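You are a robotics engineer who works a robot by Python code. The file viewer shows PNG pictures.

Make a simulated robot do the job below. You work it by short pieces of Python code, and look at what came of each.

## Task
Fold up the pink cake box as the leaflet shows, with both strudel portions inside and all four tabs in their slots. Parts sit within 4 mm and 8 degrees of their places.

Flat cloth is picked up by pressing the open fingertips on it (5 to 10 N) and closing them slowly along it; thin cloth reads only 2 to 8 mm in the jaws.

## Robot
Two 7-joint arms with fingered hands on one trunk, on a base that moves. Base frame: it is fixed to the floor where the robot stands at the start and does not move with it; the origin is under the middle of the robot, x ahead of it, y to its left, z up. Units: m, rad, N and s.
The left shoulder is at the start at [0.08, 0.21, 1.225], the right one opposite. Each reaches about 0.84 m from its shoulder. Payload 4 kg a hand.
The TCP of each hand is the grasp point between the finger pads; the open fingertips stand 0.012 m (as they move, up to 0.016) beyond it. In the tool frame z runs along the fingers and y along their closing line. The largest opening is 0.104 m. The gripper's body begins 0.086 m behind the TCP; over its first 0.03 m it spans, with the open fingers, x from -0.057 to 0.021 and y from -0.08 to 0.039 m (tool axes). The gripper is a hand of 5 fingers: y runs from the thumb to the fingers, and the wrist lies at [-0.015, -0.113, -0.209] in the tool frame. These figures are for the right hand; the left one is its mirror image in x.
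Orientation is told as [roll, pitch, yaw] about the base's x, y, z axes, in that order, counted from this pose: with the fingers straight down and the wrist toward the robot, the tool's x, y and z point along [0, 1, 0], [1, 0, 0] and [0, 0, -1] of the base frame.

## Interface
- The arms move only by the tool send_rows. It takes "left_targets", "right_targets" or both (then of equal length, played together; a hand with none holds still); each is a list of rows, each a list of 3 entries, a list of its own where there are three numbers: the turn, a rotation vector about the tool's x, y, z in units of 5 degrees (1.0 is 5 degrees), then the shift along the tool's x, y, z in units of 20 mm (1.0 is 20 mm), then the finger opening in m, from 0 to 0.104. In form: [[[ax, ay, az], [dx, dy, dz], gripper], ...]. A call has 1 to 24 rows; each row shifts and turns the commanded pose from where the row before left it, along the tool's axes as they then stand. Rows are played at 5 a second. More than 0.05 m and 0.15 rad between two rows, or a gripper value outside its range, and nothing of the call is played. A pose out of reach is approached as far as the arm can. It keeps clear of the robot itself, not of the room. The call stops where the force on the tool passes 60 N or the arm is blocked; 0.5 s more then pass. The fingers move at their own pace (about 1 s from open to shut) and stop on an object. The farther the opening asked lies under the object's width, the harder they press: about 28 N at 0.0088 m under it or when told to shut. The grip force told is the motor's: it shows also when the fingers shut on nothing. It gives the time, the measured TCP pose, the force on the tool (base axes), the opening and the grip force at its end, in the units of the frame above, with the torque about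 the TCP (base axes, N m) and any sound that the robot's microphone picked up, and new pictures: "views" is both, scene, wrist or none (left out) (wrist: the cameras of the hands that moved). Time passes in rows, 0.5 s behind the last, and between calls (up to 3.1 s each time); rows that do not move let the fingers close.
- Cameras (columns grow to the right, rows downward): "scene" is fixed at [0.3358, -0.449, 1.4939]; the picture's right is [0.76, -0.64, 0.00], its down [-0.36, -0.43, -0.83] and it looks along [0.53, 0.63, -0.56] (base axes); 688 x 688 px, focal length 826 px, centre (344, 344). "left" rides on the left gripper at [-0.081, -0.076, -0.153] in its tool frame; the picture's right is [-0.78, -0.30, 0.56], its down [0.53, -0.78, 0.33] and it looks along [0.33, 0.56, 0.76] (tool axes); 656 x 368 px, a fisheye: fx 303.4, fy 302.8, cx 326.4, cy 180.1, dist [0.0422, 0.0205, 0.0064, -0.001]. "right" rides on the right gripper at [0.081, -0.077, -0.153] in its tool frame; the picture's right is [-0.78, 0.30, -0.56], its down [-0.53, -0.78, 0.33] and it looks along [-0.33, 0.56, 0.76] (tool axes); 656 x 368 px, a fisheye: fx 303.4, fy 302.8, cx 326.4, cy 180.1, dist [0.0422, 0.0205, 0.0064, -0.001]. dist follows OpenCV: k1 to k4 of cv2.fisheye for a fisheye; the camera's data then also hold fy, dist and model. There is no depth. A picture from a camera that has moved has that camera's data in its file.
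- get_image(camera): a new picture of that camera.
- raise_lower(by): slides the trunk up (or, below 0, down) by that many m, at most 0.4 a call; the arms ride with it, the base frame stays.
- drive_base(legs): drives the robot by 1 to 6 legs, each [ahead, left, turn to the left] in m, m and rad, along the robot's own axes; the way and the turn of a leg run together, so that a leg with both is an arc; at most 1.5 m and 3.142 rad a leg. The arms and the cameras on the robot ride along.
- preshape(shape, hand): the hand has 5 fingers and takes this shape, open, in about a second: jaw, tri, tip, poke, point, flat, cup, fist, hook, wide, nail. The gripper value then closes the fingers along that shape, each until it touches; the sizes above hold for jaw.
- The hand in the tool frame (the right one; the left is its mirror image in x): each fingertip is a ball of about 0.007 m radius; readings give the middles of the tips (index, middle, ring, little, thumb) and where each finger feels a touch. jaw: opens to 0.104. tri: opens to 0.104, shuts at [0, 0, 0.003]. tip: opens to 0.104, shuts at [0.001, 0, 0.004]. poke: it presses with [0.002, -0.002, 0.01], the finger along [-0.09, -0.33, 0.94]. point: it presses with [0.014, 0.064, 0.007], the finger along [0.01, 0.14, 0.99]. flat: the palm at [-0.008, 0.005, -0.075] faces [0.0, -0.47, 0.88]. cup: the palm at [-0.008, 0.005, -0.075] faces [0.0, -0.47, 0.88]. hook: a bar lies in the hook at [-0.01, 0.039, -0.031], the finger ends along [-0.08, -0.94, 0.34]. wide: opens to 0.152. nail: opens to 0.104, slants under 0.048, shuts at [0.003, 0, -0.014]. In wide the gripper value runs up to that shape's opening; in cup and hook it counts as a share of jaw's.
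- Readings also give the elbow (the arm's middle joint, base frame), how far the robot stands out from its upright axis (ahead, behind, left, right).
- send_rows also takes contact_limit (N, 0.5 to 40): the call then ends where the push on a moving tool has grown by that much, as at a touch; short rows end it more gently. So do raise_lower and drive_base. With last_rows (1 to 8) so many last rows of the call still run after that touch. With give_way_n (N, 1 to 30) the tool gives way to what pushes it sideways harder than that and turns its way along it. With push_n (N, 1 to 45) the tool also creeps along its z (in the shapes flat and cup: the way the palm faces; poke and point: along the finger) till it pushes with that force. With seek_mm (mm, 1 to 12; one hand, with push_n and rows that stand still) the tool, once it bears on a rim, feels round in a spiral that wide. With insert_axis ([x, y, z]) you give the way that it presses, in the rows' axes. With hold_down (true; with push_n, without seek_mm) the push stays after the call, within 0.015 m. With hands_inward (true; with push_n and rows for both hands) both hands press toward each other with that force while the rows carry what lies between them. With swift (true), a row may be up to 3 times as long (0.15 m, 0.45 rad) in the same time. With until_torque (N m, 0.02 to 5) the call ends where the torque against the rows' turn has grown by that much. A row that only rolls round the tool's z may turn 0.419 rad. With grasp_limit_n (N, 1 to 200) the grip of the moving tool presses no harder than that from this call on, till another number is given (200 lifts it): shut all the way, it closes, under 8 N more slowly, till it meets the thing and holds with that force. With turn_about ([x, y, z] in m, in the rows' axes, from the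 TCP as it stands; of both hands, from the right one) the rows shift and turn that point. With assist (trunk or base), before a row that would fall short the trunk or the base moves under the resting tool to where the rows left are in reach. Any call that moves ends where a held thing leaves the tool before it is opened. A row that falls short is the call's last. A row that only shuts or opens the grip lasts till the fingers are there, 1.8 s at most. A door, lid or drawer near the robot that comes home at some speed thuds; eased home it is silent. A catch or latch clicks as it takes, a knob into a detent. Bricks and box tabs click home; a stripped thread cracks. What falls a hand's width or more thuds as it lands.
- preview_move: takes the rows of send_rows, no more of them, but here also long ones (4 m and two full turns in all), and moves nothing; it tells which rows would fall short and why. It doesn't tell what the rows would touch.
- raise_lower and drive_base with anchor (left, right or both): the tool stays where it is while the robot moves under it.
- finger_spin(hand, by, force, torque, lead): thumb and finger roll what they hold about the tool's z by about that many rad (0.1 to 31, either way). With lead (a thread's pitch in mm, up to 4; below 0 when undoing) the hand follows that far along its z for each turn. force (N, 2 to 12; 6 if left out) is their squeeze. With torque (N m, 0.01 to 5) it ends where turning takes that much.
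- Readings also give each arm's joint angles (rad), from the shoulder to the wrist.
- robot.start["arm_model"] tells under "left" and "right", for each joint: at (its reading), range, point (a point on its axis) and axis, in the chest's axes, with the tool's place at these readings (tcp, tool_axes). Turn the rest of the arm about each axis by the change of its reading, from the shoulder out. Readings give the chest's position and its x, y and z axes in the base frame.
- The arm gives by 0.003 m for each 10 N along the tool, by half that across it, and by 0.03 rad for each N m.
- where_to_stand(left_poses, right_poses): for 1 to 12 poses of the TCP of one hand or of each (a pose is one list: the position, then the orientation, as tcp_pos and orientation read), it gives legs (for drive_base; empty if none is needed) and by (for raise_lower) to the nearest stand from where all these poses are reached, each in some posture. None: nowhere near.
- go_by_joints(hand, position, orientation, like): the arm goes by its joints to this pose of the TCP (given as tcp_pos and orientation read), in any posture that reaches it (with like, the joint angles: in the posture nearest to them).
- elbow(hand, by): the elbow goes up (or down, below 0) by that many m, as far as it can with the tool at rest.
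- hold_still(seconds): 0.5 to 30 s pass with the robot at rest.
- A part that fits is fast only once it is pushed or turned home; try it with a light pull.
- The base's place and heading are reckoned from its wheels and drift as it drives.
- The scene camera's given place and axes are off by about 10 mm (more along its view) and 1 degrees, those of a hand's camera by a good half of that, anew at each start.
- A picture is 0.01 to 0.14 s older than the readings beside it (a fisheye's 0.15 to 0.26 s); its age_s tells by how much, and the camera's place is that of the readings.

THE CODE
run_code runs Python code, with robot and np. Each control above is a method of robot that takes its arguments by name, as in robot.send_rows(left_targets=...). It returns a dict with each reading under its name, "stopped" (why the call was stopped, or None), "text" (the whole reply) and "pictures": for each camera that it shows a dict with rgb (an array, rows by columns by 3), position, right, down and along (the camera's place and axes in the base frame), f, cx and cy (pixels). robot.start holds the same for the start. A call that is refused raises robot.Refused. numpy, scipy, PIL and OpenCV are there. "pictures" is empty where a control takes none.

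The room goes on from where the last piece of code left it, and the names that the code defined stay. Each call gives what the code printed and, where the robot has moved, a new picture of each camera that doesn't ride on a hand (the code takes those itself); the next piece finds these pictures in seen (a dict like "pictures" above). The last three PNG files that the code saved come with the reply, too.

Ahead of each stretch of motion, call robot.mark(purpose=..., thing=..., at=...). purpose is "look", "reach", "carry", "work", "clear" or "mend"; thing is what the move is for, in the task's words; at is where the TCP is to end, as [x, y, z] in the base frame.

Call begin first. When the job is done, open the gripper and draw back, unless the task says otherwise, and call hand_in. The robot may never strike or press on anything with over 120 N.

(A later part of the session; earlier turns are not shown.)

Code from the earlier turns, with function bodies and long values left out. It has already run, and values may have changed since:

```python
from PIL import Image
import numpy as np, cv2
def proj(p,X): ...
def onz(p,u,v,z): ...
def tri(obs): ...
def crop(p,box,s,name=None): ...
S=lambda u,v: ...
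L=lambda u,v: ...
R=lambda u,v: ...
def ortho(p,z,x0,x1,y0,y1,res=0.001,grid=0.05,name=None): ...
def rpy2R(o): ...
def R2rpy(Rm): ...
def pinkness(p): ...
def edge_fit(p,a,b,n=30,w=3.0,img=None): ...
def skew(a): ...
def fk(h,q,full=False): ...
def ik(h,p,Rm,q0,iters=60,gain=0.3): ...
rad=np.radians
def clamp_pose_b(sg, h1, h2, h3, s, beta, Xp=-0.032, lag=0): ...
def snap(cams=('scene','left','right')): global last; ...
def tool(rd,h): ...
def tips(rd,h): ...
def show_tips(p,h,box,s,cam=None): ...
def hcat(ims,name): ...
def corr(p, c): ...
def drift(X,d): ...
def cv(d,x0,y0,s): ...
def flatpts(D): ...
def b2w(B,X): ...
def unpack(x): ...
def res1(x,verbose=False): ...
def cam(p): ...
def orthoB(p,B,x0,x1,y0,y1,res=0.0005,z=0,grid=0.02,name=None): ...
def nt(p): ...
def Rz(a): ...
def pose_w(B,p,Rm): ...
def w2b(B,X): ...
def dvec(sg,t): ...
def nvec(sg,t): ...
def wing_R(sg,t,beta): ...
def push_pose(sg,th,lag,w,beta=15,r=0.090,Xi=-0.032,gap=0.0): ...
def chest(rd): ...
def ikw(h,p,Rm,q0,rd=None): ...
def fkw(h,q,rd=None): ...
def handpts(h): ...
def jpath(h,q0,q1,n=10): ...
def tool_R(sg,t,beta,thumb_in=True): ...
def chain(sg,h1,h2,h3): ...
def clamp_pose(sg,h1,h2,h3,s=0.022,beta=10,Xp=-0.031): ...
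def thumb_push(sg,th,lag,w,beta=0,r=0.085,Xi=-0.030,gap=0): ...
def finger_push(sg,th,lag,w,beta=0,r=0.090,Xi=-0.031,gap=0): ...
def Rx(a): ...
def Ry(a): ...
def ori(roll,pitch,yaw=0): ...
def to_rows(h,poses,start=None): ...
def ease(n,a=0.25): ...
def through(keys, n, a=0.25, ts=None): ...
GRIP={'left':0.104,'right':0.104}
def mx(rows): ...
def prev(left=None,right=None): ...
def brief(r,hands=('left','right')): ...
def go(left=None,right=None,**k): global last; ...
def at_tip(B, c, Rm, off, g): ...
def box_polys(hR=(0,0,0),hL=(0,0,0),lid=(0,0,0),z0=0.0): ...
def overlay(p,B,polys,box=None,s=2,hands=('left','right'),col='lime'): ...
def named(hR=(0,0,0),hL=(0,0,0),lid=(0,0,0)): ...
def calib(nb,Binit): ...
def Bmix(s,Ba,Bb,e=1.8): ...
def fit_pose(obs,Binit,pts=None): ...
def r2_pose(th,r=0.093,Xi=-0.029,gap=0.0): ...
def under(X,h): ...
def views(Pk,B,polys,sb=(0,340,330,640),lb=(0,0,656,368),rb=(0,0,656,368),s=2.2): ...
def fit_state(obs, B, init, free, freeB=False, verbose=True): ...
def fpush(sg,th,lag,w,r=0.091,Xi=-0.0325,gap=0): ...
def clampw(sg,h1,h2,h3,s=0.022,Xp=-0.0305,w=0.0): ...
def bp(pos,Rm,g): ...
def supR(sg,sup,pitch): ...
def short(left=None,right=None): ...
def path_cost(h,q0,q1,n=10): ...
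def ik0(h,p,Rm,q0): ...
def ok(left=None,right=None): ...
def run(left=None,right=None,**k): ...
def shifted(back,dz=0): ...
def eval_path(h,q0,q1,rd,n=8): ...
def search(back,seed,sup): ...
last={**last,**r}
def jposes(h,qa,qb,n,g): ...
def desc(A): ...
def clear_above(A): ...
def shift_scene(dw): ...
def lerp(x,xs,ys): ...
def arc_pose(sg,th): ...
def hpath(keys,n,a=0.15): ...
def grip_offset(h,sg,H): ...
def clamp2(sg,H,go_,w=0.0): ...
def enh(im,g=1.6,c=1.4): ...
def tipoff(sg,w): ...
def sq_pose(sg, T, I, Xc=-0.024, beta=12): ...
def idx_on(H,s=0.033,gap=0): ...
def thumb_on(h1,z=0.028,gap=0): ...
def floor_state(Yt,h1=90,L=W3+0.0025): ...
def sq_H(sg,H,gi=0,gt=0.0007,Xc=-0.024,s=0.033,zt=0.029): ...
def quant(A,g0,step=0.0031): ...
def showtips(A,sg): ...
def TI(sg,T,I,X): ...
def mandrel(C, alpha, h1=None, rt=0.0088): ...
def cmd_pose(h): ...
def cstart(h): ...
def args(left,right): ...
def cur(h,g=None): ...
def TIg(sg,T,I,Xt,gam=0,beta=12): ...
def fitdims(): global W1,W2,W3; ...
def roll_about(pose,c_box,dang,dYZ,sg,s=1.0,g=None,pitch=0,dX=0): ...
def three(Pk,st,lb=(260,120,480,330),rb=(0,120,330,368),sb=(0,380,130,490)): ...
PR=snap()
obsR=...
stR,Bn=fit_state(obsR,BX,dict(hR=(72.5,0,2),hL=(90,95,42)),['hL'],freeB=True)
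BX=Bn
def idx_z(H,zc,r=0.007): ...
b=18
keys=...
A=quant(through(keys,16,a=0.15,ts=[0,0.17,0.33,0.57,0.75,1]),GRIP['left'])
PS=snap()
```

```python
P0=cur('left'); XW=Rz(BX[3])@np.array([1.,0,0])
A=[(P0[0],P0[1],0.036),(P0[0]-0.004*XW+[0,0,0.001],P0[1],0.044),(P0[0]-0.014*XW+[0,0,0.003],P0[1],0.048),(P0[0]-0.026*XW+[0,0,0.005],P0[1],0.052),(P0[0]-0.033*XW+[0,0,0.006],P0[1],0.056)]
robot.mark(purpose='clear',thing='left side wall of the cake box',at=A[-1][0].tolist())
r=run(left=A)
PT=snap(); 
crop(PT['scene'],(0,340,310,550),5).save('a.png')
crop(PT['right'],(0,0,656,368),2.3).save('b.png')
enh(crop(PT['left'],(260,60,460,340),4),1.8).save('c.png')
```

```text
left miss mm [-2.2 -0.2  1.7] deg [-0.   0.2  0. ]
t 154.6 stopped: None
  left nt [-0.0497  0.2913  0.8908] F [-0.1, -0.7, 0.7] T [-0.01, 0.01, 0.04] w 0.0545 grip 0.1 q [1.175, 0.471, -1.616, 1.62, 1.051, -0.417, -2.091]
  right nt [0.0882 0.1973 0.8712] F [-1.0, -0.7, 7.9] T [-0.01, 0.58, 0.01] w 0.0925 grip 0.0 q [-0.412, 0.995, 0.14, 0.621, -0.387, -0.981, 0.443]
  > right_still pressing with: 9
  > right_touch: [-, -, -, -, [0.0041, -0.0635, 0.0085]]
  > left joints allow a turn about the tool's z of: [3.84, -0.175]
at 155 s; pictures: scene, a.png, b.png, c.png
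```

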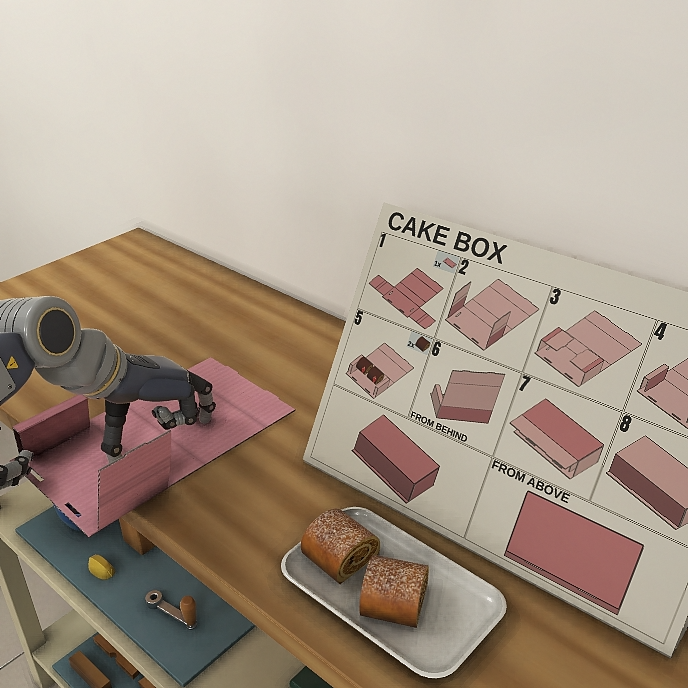

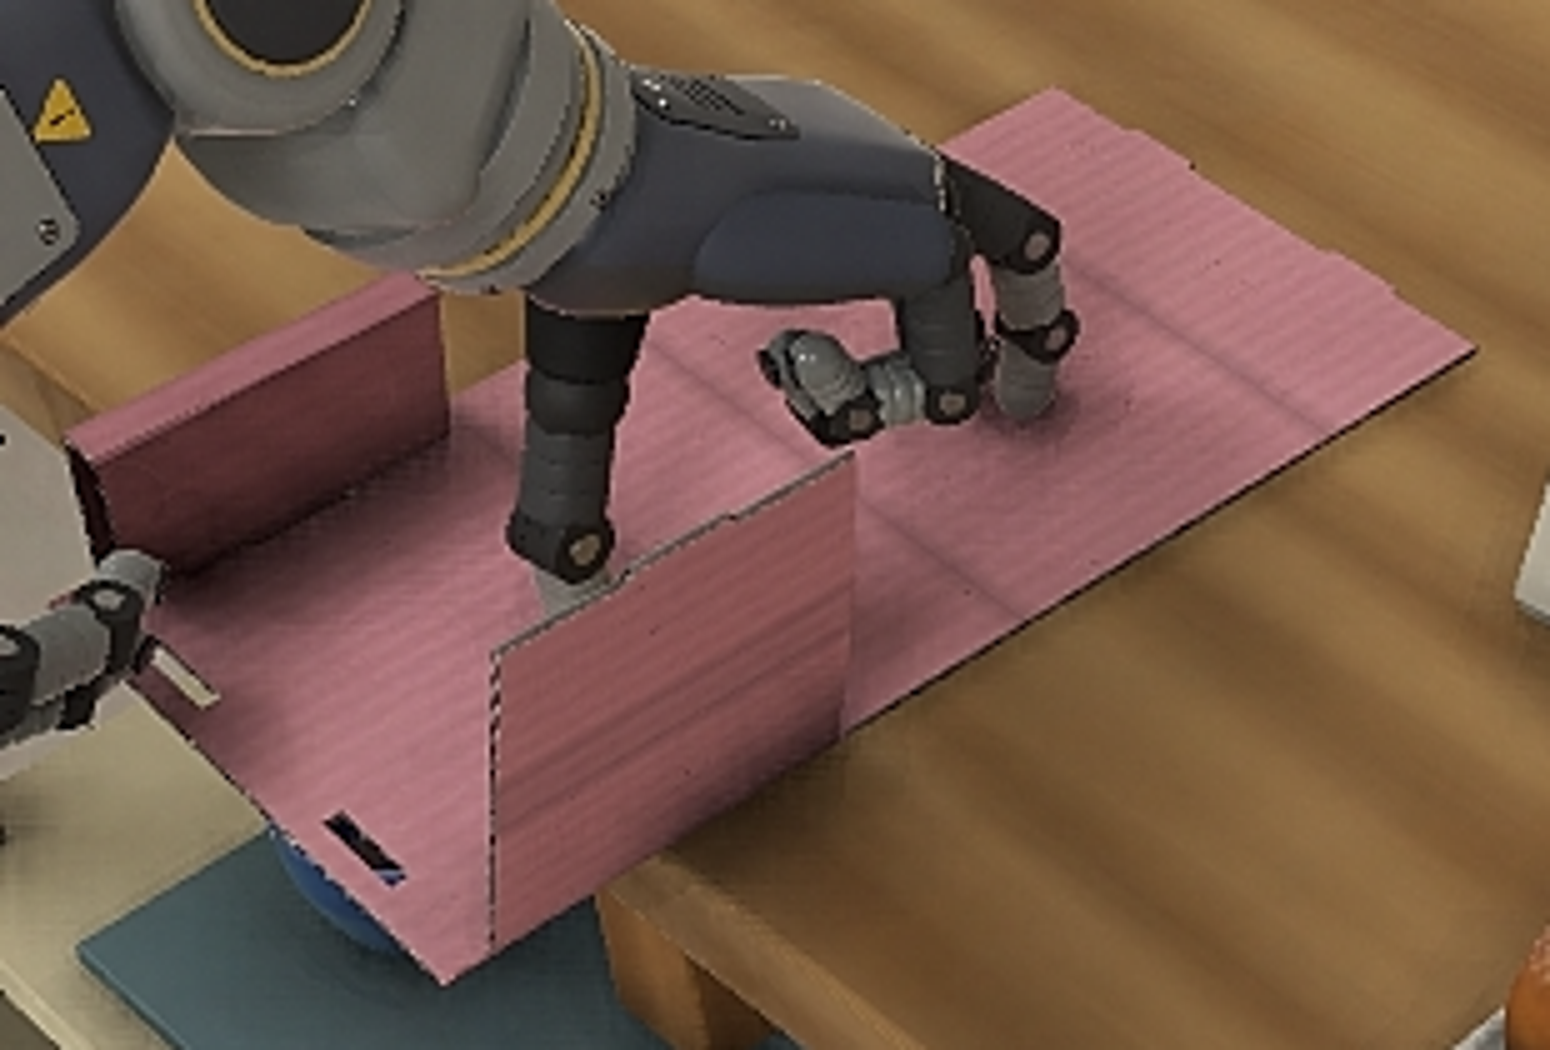

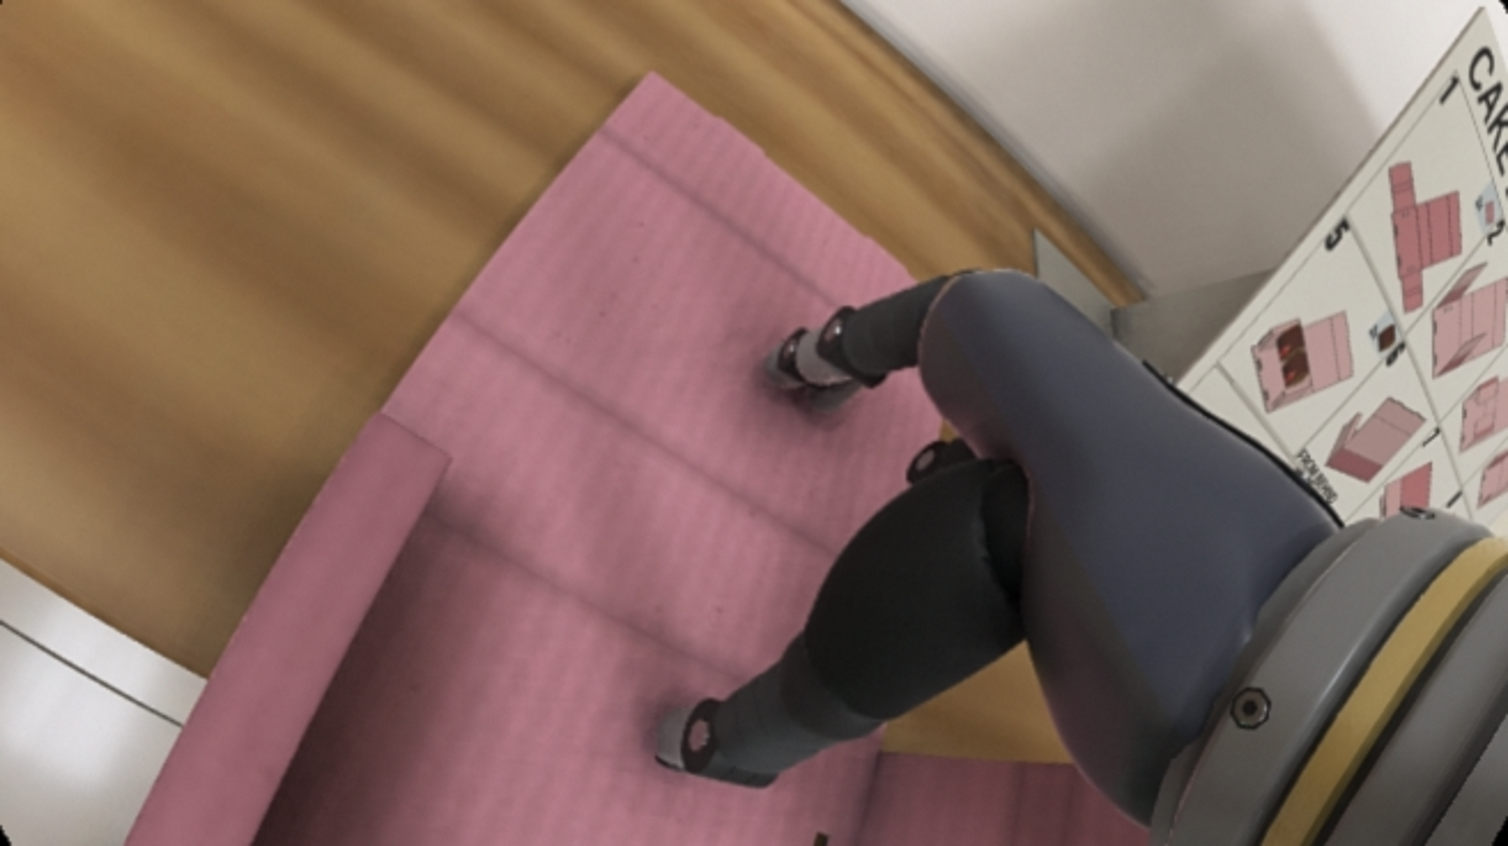

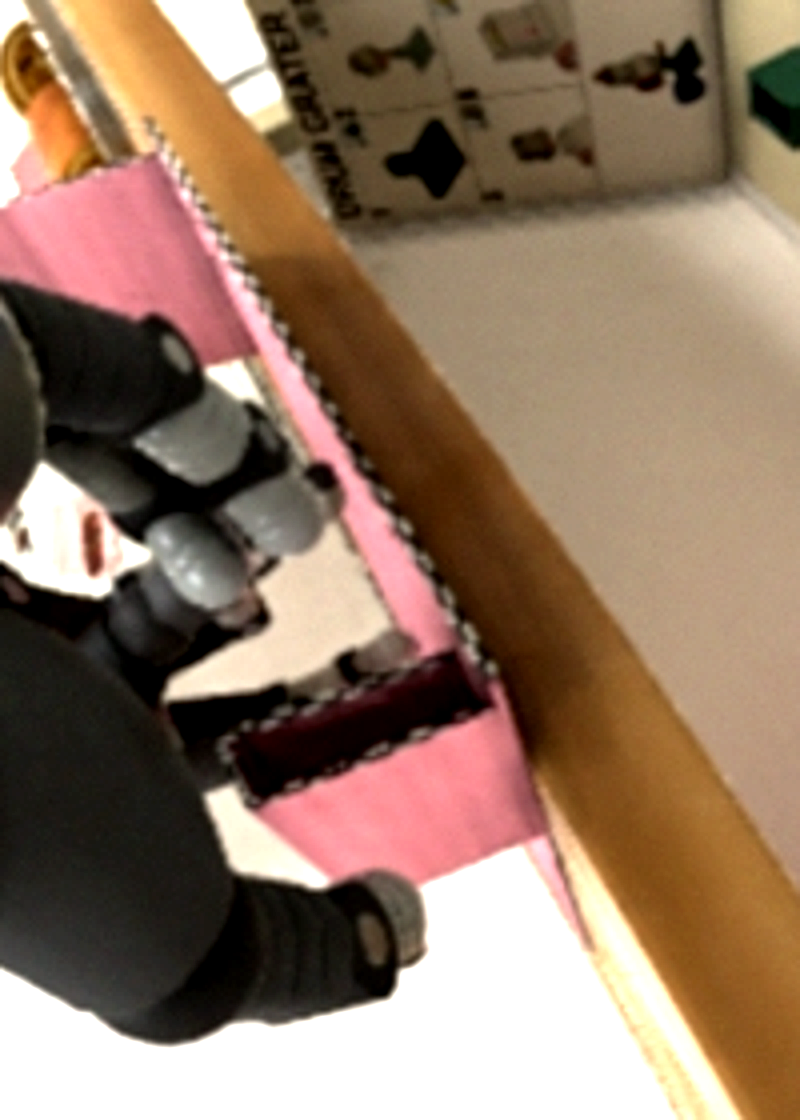

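```python
obsT=[(PT['scene'],cv(dict(lipR=(445,986),fR=(364,849),l3L=(1056,86),l3R=(1476,348),w3fR=(496,655),w3bR=(853,451),w3bL=(449,431),w2bL=(438,292),w1fL=(66,437),w2fL=(92,464)),0,340,5)),
      (PT['right'],cv(dict(l3L=(653,71),w1bL=(380,412),w2bL=(453,459)),0,0,2.3)),
      (PT['left'],cv(dict(w3fL=(462,648),w0fL=(496,706),w2fL=(224,742),w1fL=(252,806),w0bL=(548,835),lipR=(148,120)),260,60,4))]
stT,Bn=fit_state(obsT,BX,dict(hR=(72.5,0,2),hL=(95,85,95)),['hL','hR'],freeB=True)
print(((Bn-BX)*1000).round(1)); BX=Bn
print([ (x[1:]*1000).round(1) for x in chain(1,*stT['hL'])[:4]])
three(PT,stT,lb=(280,160,440,300))
```

```text
{'hL': [96.5, 85.1, 96.4], 'hR': [67.3, 4.9, 8.1]} sd [  0.5   1.6   1.5  24.5 144.8 136.5] rms 0.92 B [0.0068 0.2145 0.8614] -2.16
[-0.  -1.4  0.  11. ]
[array([84.3, -0.8]), array([79.1, 45.1]), array([64.9, 44.7]), array([70.9,  1.4])]
at 155 s; pictures: a.png, b.png, c.png
```

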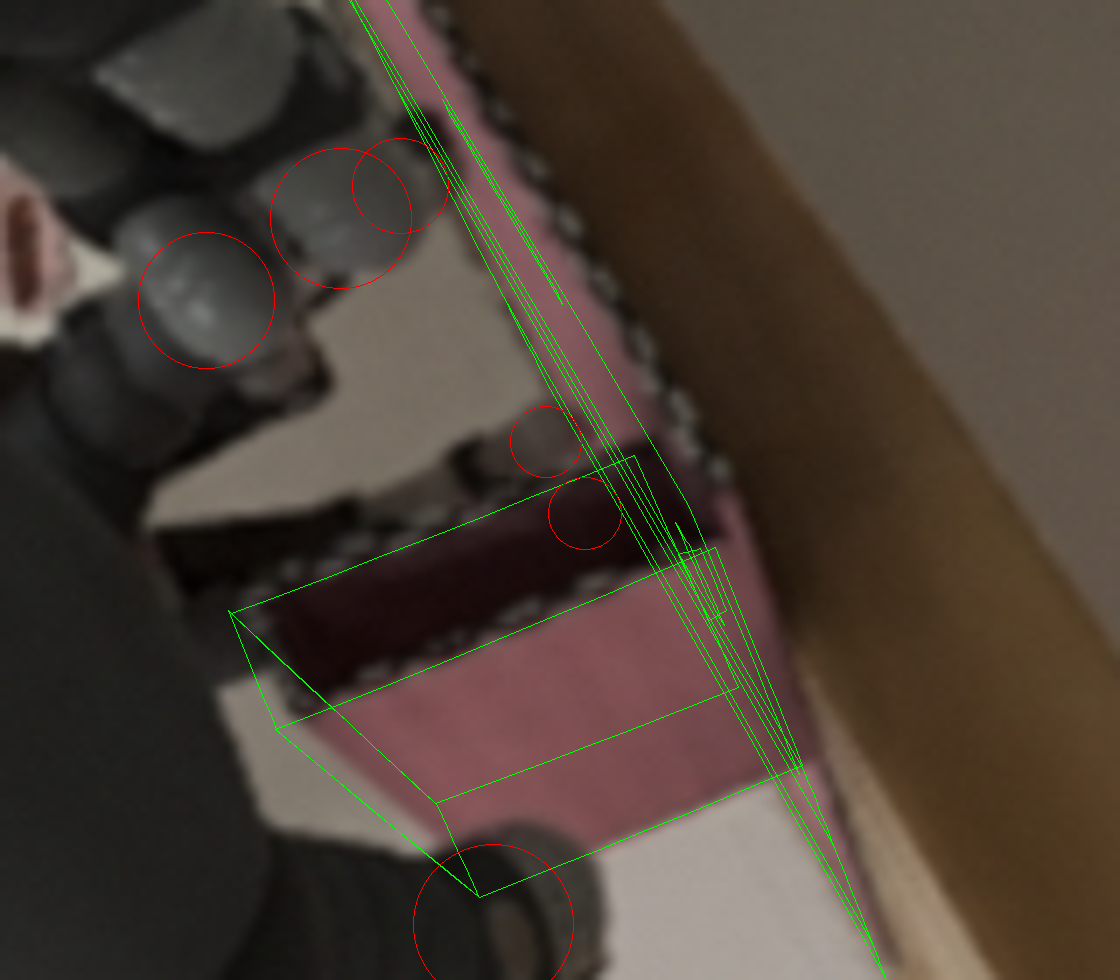

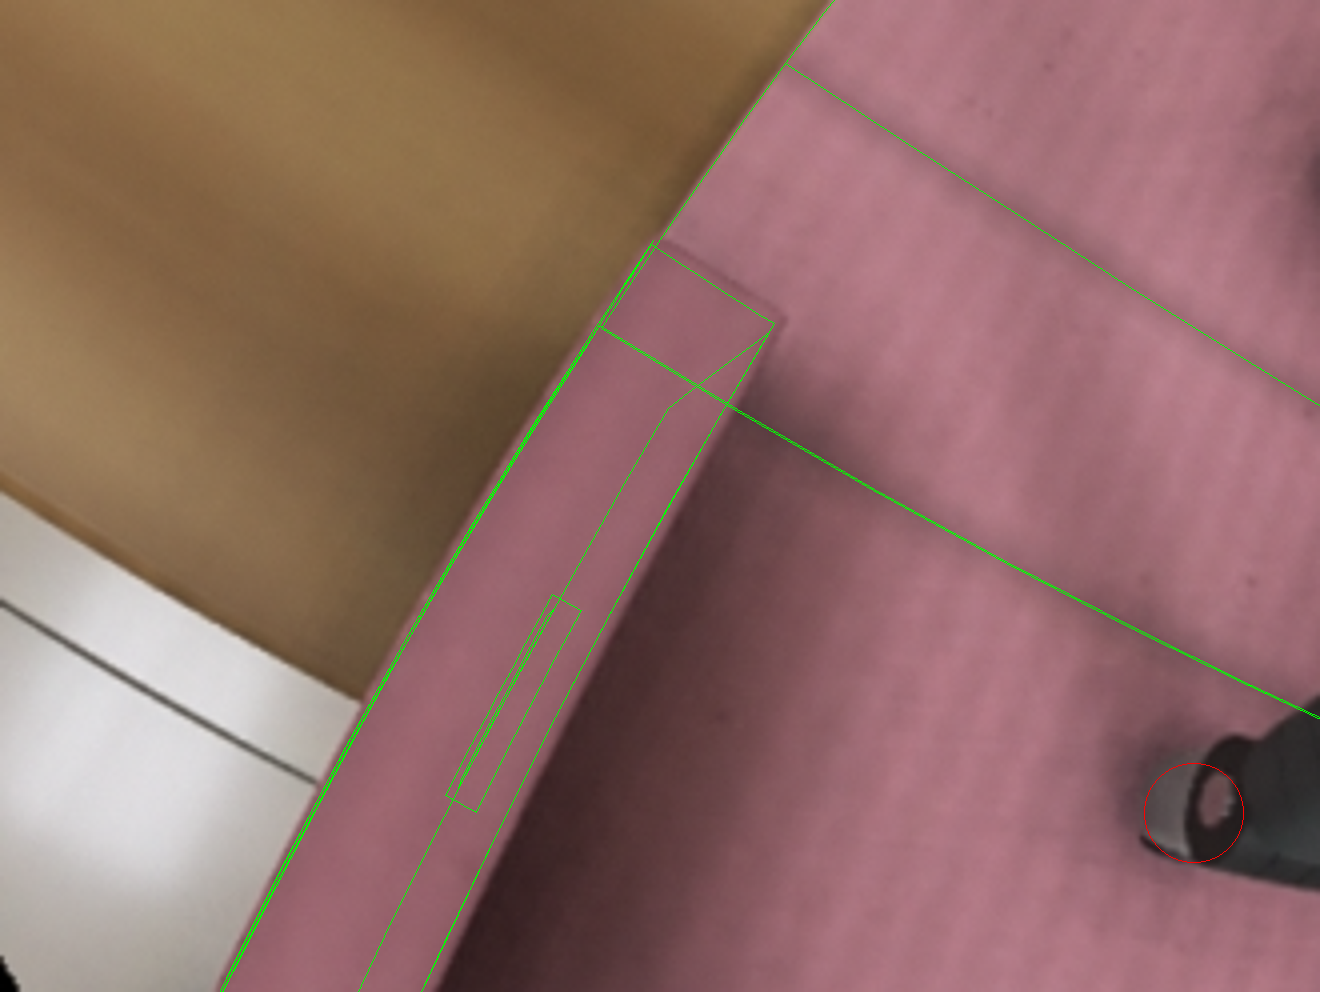

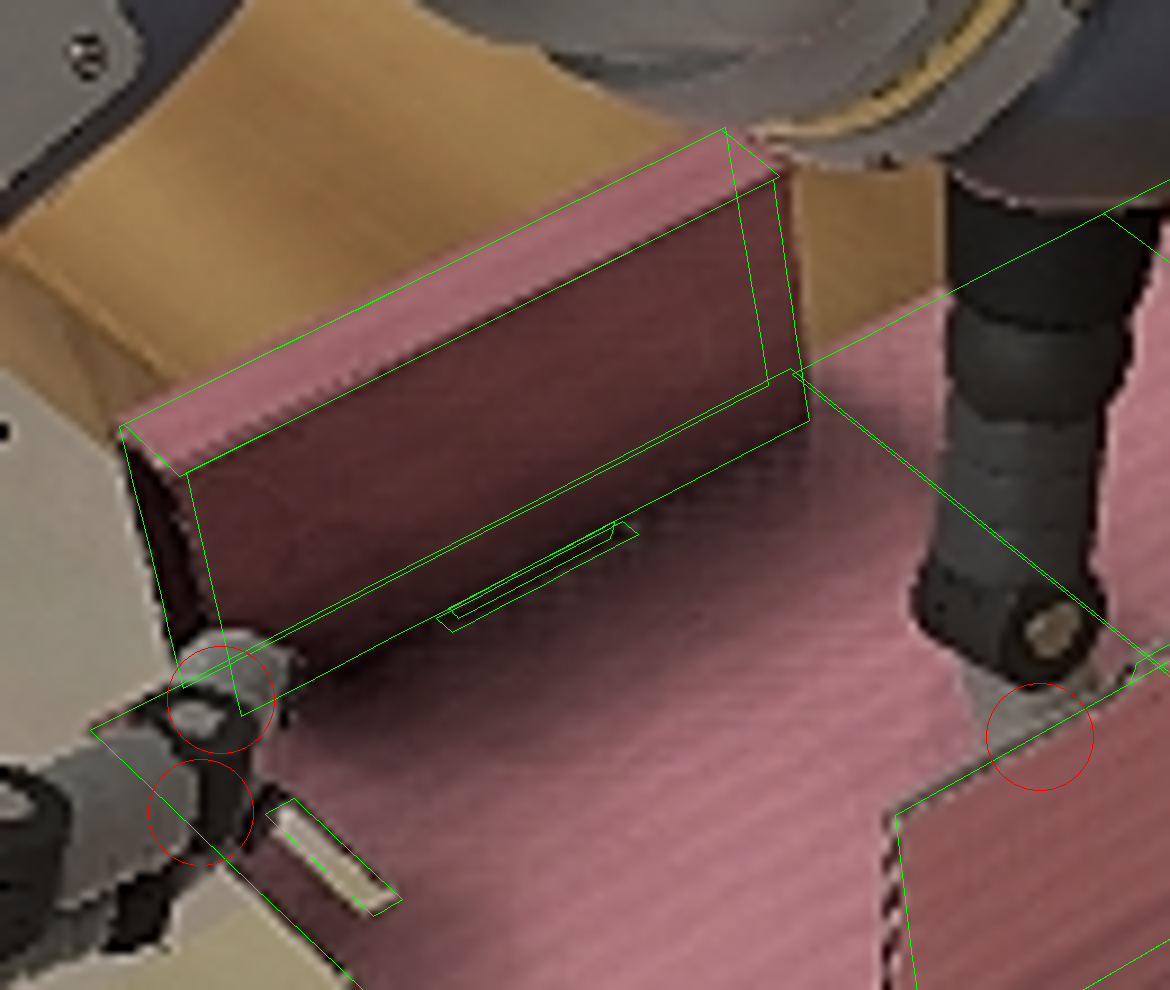

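```python
w=GRIP['left']
def I_pose(sg,I,X,Rm,w):
    i,m,t=tipoff(sg,w); return (b2w(BX,[X/1000,sg*I[0]/1000,I[1]/1000])-Rm@i,Rm,w)
P0=cur('left'); Rb=Rz(BX[3])@tool_R(1,rad(270),15)
keys=[P0,I_pose(1,(49,31),-42,Rb,w),I_pose(1,(55,36),-26,Rb,w),I_pose(1,(65.5,36),-24,Rb,w)]
A=through(keys,10,a=0.2,ts=[0,0.28,0.55,1]); showtips(A,1)
robot.mark(purpose='work',thing='left side wall of the cake box',at=A[-1][0].tolist())
r=run(left=A+[A[-1]]*2)
print((w2b(BX,tips(last,'left'))*1000).round(1),last['left_fingertips'])
PU=snap(); three(PU,dict(hR=(72.5,0,2),hL=(90,90,90)),lb=(260,100,480,320))
```

```text
[[-55.0, 44.0, 19.0], [-50.0, 41.0, 36.0], [-54.0, 112.0, 35.0]] 0.056
[[-50.0, 46.0, 25.0], [-45.0, 44.0, 42.0], [-48.0, 115.0, 37.0]] 0.056
[[-43.0, 49.0, 30.0], [-38.0, 48.0, 48.0], [-42.0, 118.0, 40.0]] 0.056
[[-35.0, 51.0, 34.0], [-30.0, 50.0, 51.0], [-34.0, 121.0, 42.0]] 0.056
[[-27.0, 54.0, 36.0], [-23.0, 53.0, 53.0], [-27.0, 123.0, 44.0]] 0.056
[[-26.0, 57.0, 36.0], [-21.0, 56.0, 53.0], [-25.0, 126.0, 45.0]] 0.056
[[-25.0, 59.0, 36.0], [-20.0, 59.0, 53.0], [-25.0, 129.0, 45.0]] 0.056
[[-24.0, 62.0, 36.0], [-20.0, 61.0, 53.0], [-24.0, 131.0, 45.0]] 0.056
[[-24.0, 65.0, 36.0], [-20.0, 64.0, 53.0], [-24.0, 134.0, 45.0]] 0.056
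[[-24.0, 65.0, 36.0], [-19.0, 65.0, 53.0], [-24.0, 135.0, 45.0]] 0.056
  left miss mm [-1.2  1.  -0.1] deg [-0.1 -0.1  0. ]
t 159.7 stopped: None
  left nt [-0.0162  0.3162  0.9066] F [-0.6, -0.4, 0.7] T [-0.06, 0.03, -0.01] w 0.0545 grip 0.0 q [1.105, 0.581, -1.56, 1.501, 1.632, -0.314, -2.499]
  right nt [0.0887 0.197  0.8714] F [0.7, -1.0, 7.2] T [-0.04, 0.53, 0.07] w 0.0925 grip 0.0 q [-0.41, 0.995, 0.14, 0.625, -0.387, -0.983, 0.442]
  > left_mean force: [0.04, -0.3, 0.37]
  > left_touch: [[-0.0086, 0.0287, 0.0041], -, -, -, -]
  > right_mean force: [0.16, -1.01, 8.7]
  > right_still pressing with: 9
  > right_touch: [-, -, -, -, [0.0033, -0.0638, 0.0083]]
  > left joints allow a turn about the tool's z of: [4.014, -0.698]
  > heard: click
[[-25.8  64.5  35.5]
 [-20.8  65.1  52.1]
 [-75.1 107.9  84.7]
 [-77.8 108.5  96.1]
 [-24.2 136.7  44. ]] [[-0.0091, 0.0362, 0.0034], [0.0082, 0.0356, 0.004], [0.0257, -0.0072, -0.0569], [0.0361, -0.0078, -0.0624], [-0.0004, -0.036, 0.0028]]
at 160 s; pictures: scene, a.png, b.png, c.png
```

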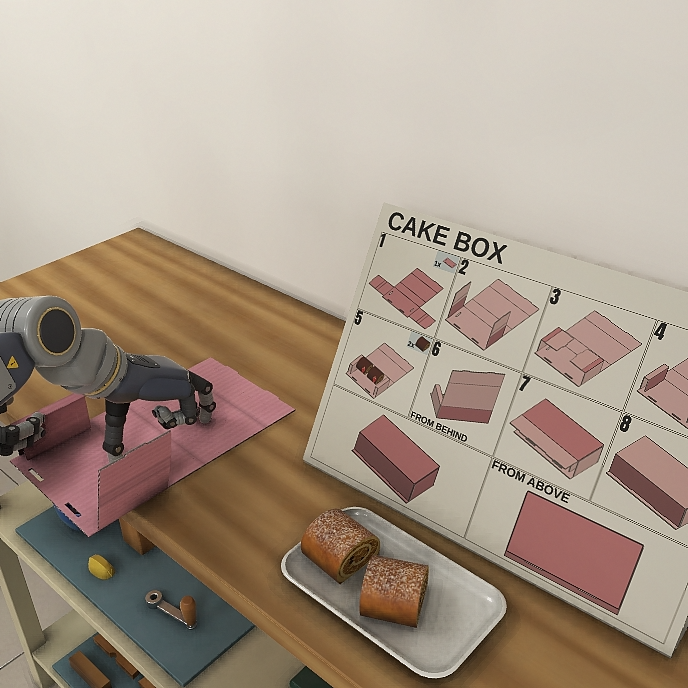

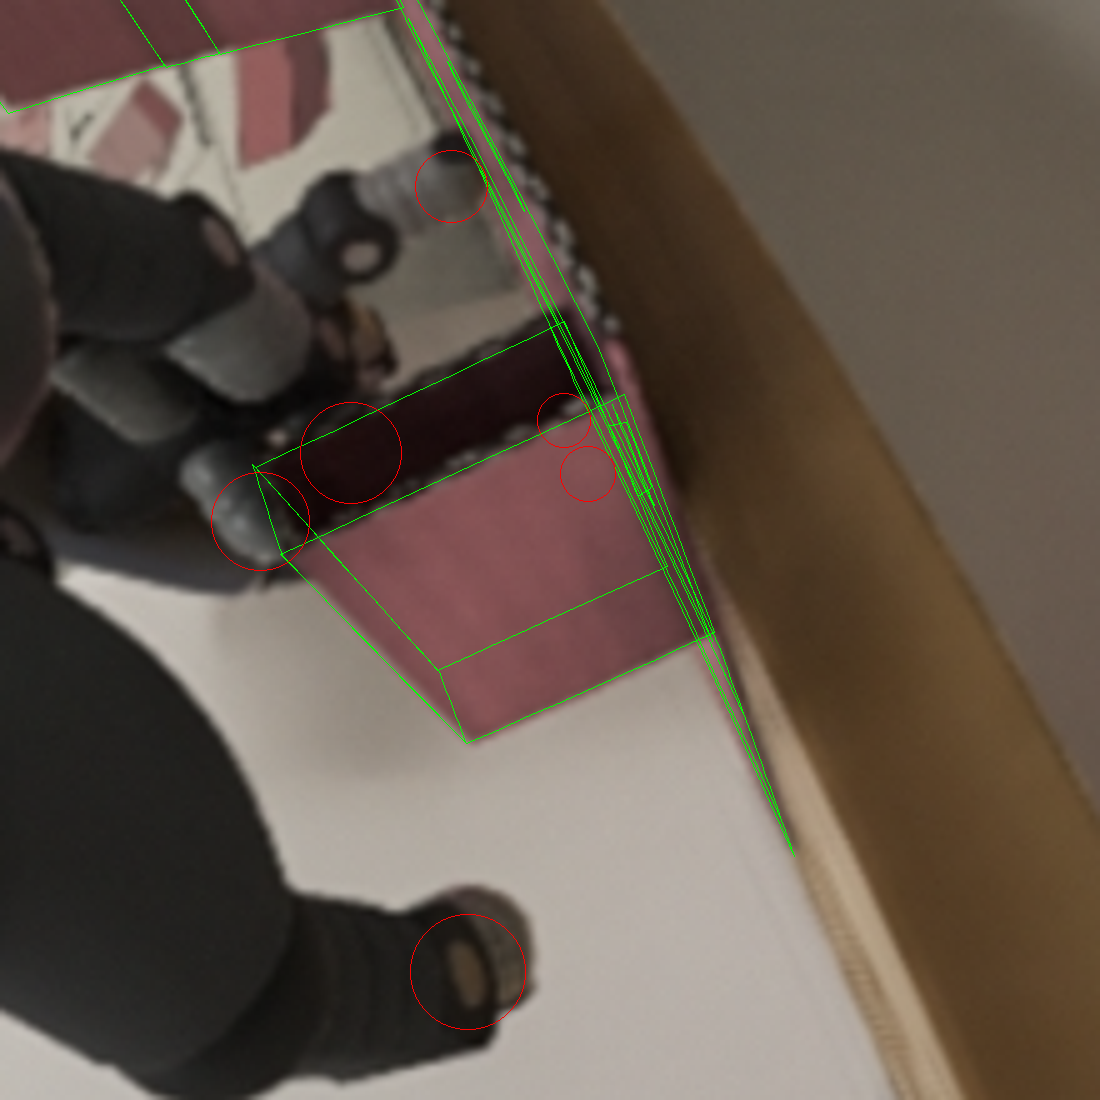

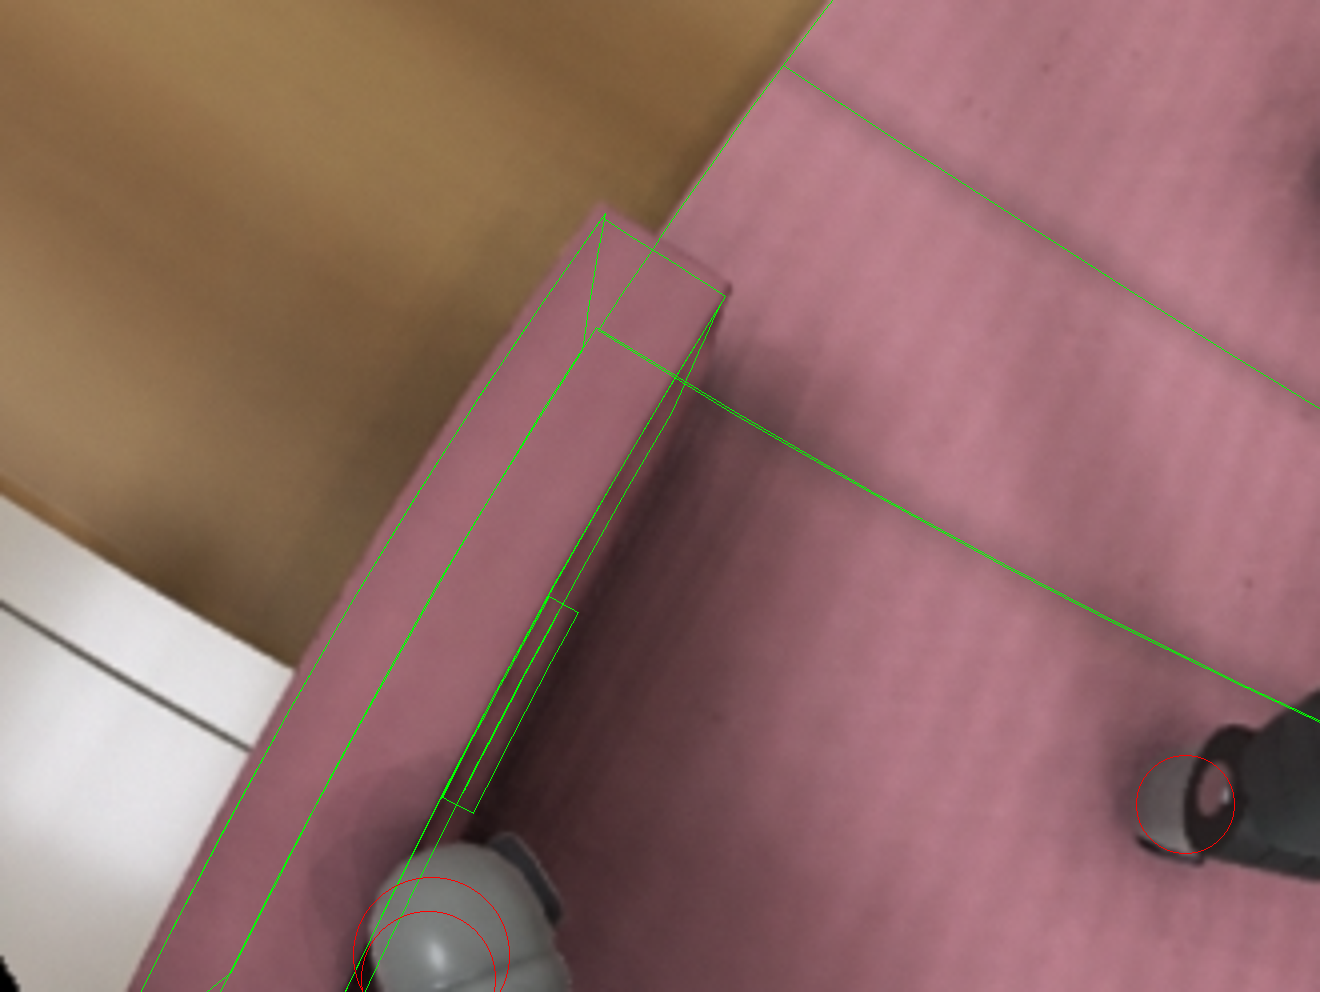

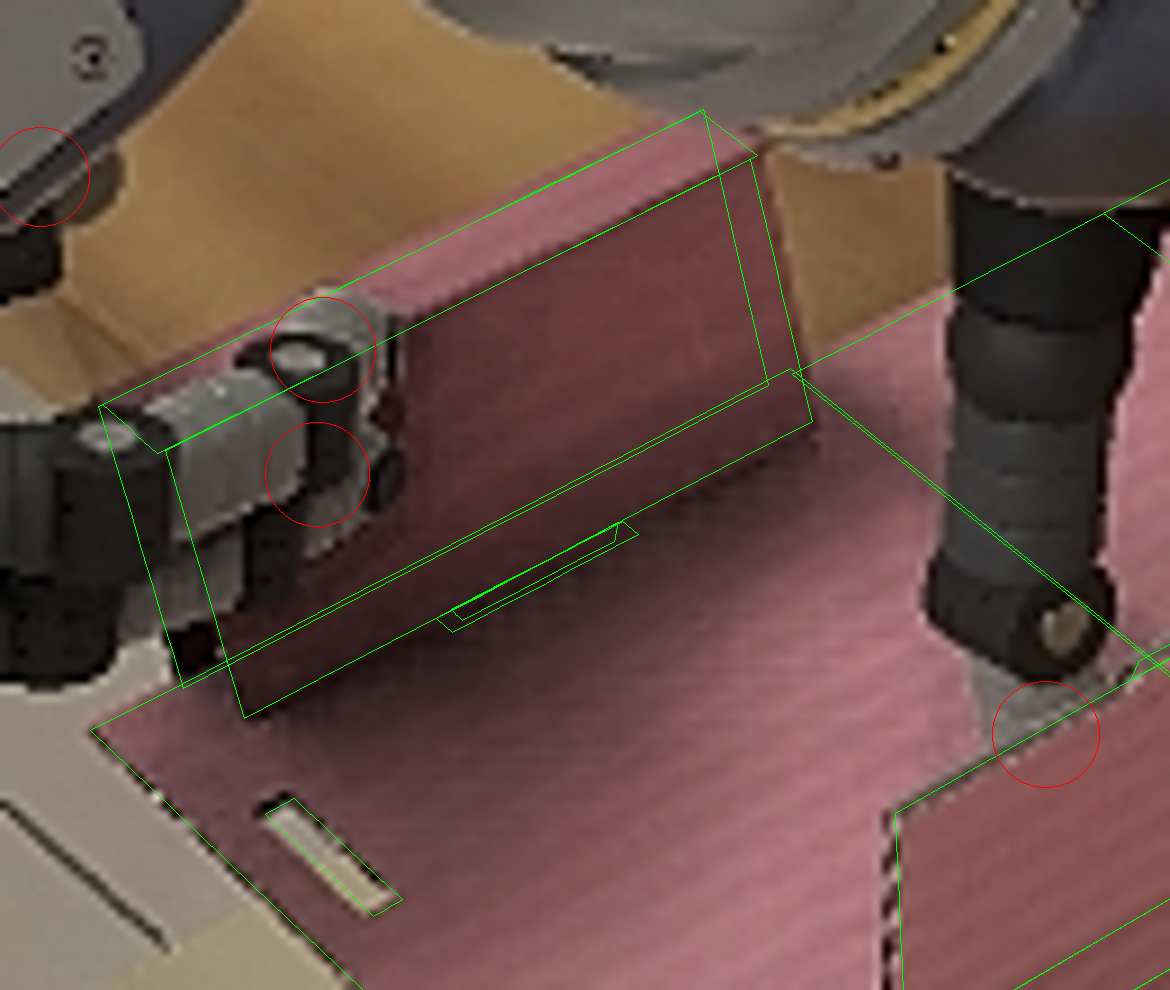

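```python
P0=cur('left'); XW=Rz(BX[3])@np.array([1.,0,0]); YW=Rz(BX[3])@np.array([0,1.,0])
Rb2=Rz(BX[3])@tool_R(1,rad(255),15)
keys=[P0,(P0[0]-0.007*YW-0.006*XW+[0,0,0.002],P0[1],0.056),(P0[0]-0.016*YW-0.04*XW+[0,0,0.012],Rb2,0.056)]
A=through(keys,6,a=0.25)
robot.mark(purpose='clear',thing='left side wall of the cake box',at=A[-1][0].tolist())
r=run(left=A)
PV=snap(); three(PV,dict(hR=(72.5,0,2),hL=(90,90,90)),lb=(300,140,460,300))
```

```text
left miss mm [-0.7 -0.2  0.1] deg [ 0.6 -0.2  0.2]
t 164.8 stopped: None
  left nt [-0.0556  0.3005  0.9187] F [-1.0, -0.4, -0.7] T [0.01, 0.02, 0.0] w 0.0556 grip 0.1 q [1.407, 0.337, -1.66, 1.581, 1.84, -0.469, -2.733]
  right nt [0.0883 0.1968 0.8712] F [0.1, -1.7, 8.4] T [-0.02, 0.54, 0.07] w 0.0925 grip 0.0 q [-0.41, 0.995, 0.141, 0.623, -0.386, -0.983, 0.44]
  > right_still pressing with: 9
  > right_touch: [-, -, -, -, [0.0039, -0.0643, 0.008]]
  > left joints allow a turn about the tool's z of: [4.189, -0.524]
at 165 s; pictures: scene, a.png, b.png, c.png
```

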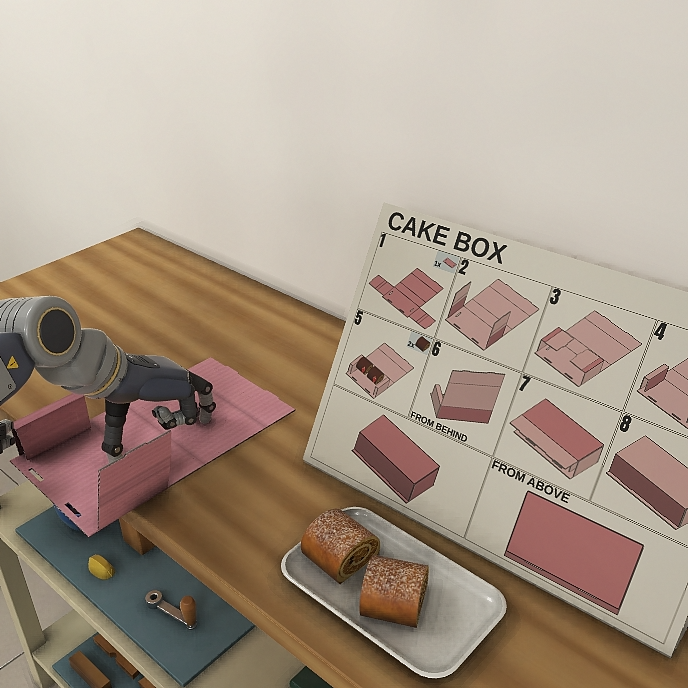

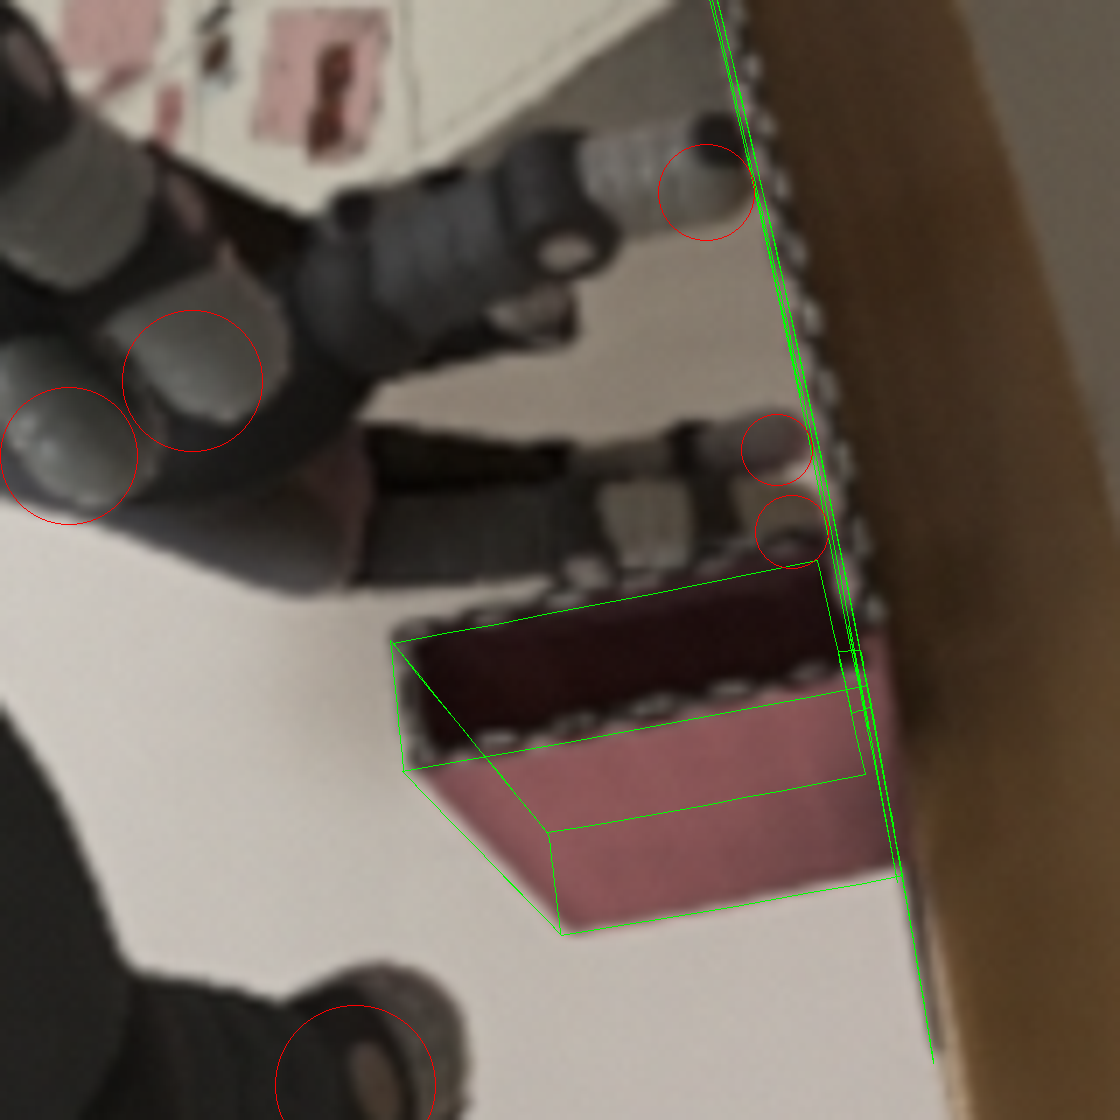

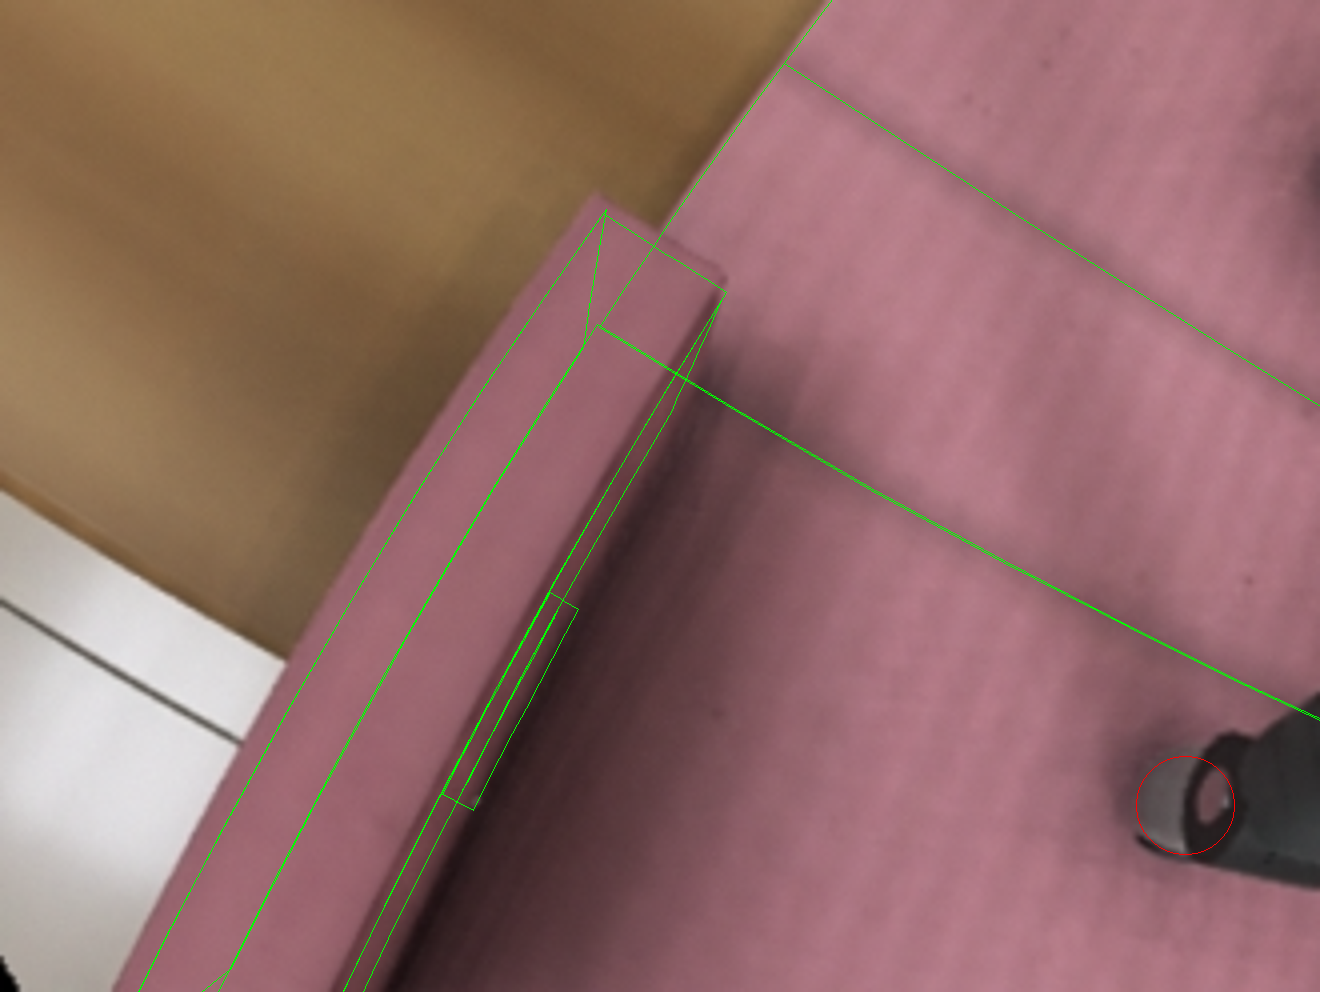

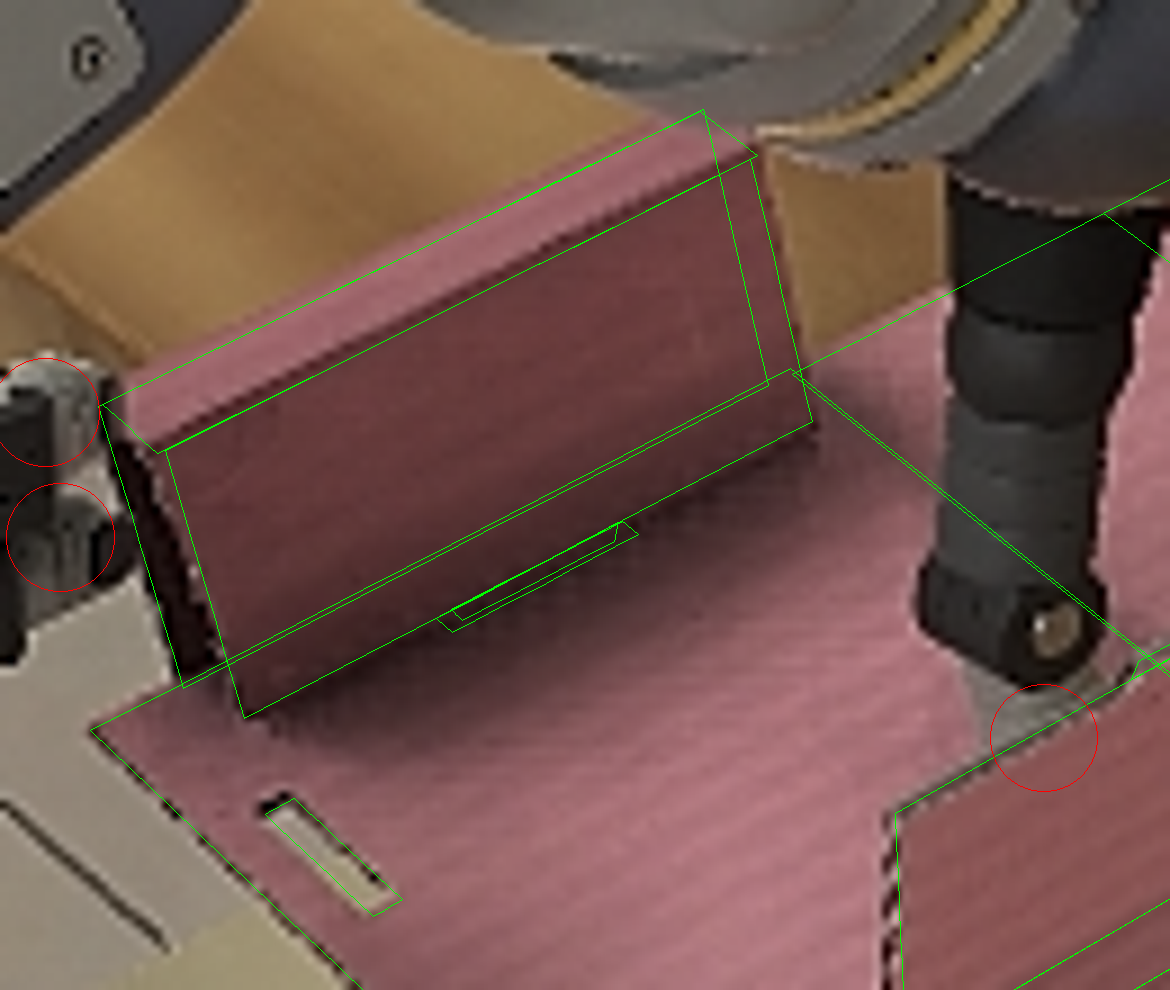

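```python
def gam_(im,g=0.5):
    a=np.asarray(im).astype(float)/255; return Image.fromarray((np.clip(a,0,1)**g*255).astype(np.uint8))
def stack(cam_,n=8):
    ps=[robot.get_image(camera=cam_)['pictures'][cam_] for _ in range(n)]; p=dict(ps[-1]); p['rgb']=np.mean([q['rgb'] for q in ps],0).round().astype(np.uint8); p['cam']=cam_; p['read']={k:v for k,v in last.items() if k not in('pictures','text')}; return p
SL=stack('left'); SS=stack('scene')
gam_(crop(SL,(345,200,445,285),13),0.5).save('a.png')
gam_(crop(PT['left'],(305,200,405,285),13),0.5).save('b.png')
hcat([gam_(crop(SS,(5,420,75,470),11),0.45),gam_(crop(PT['scene'],(5,420,75,470),11),0.45)],'c.png')
```

```text
at 170 s; pictures: a.png, b.png, c.png
```

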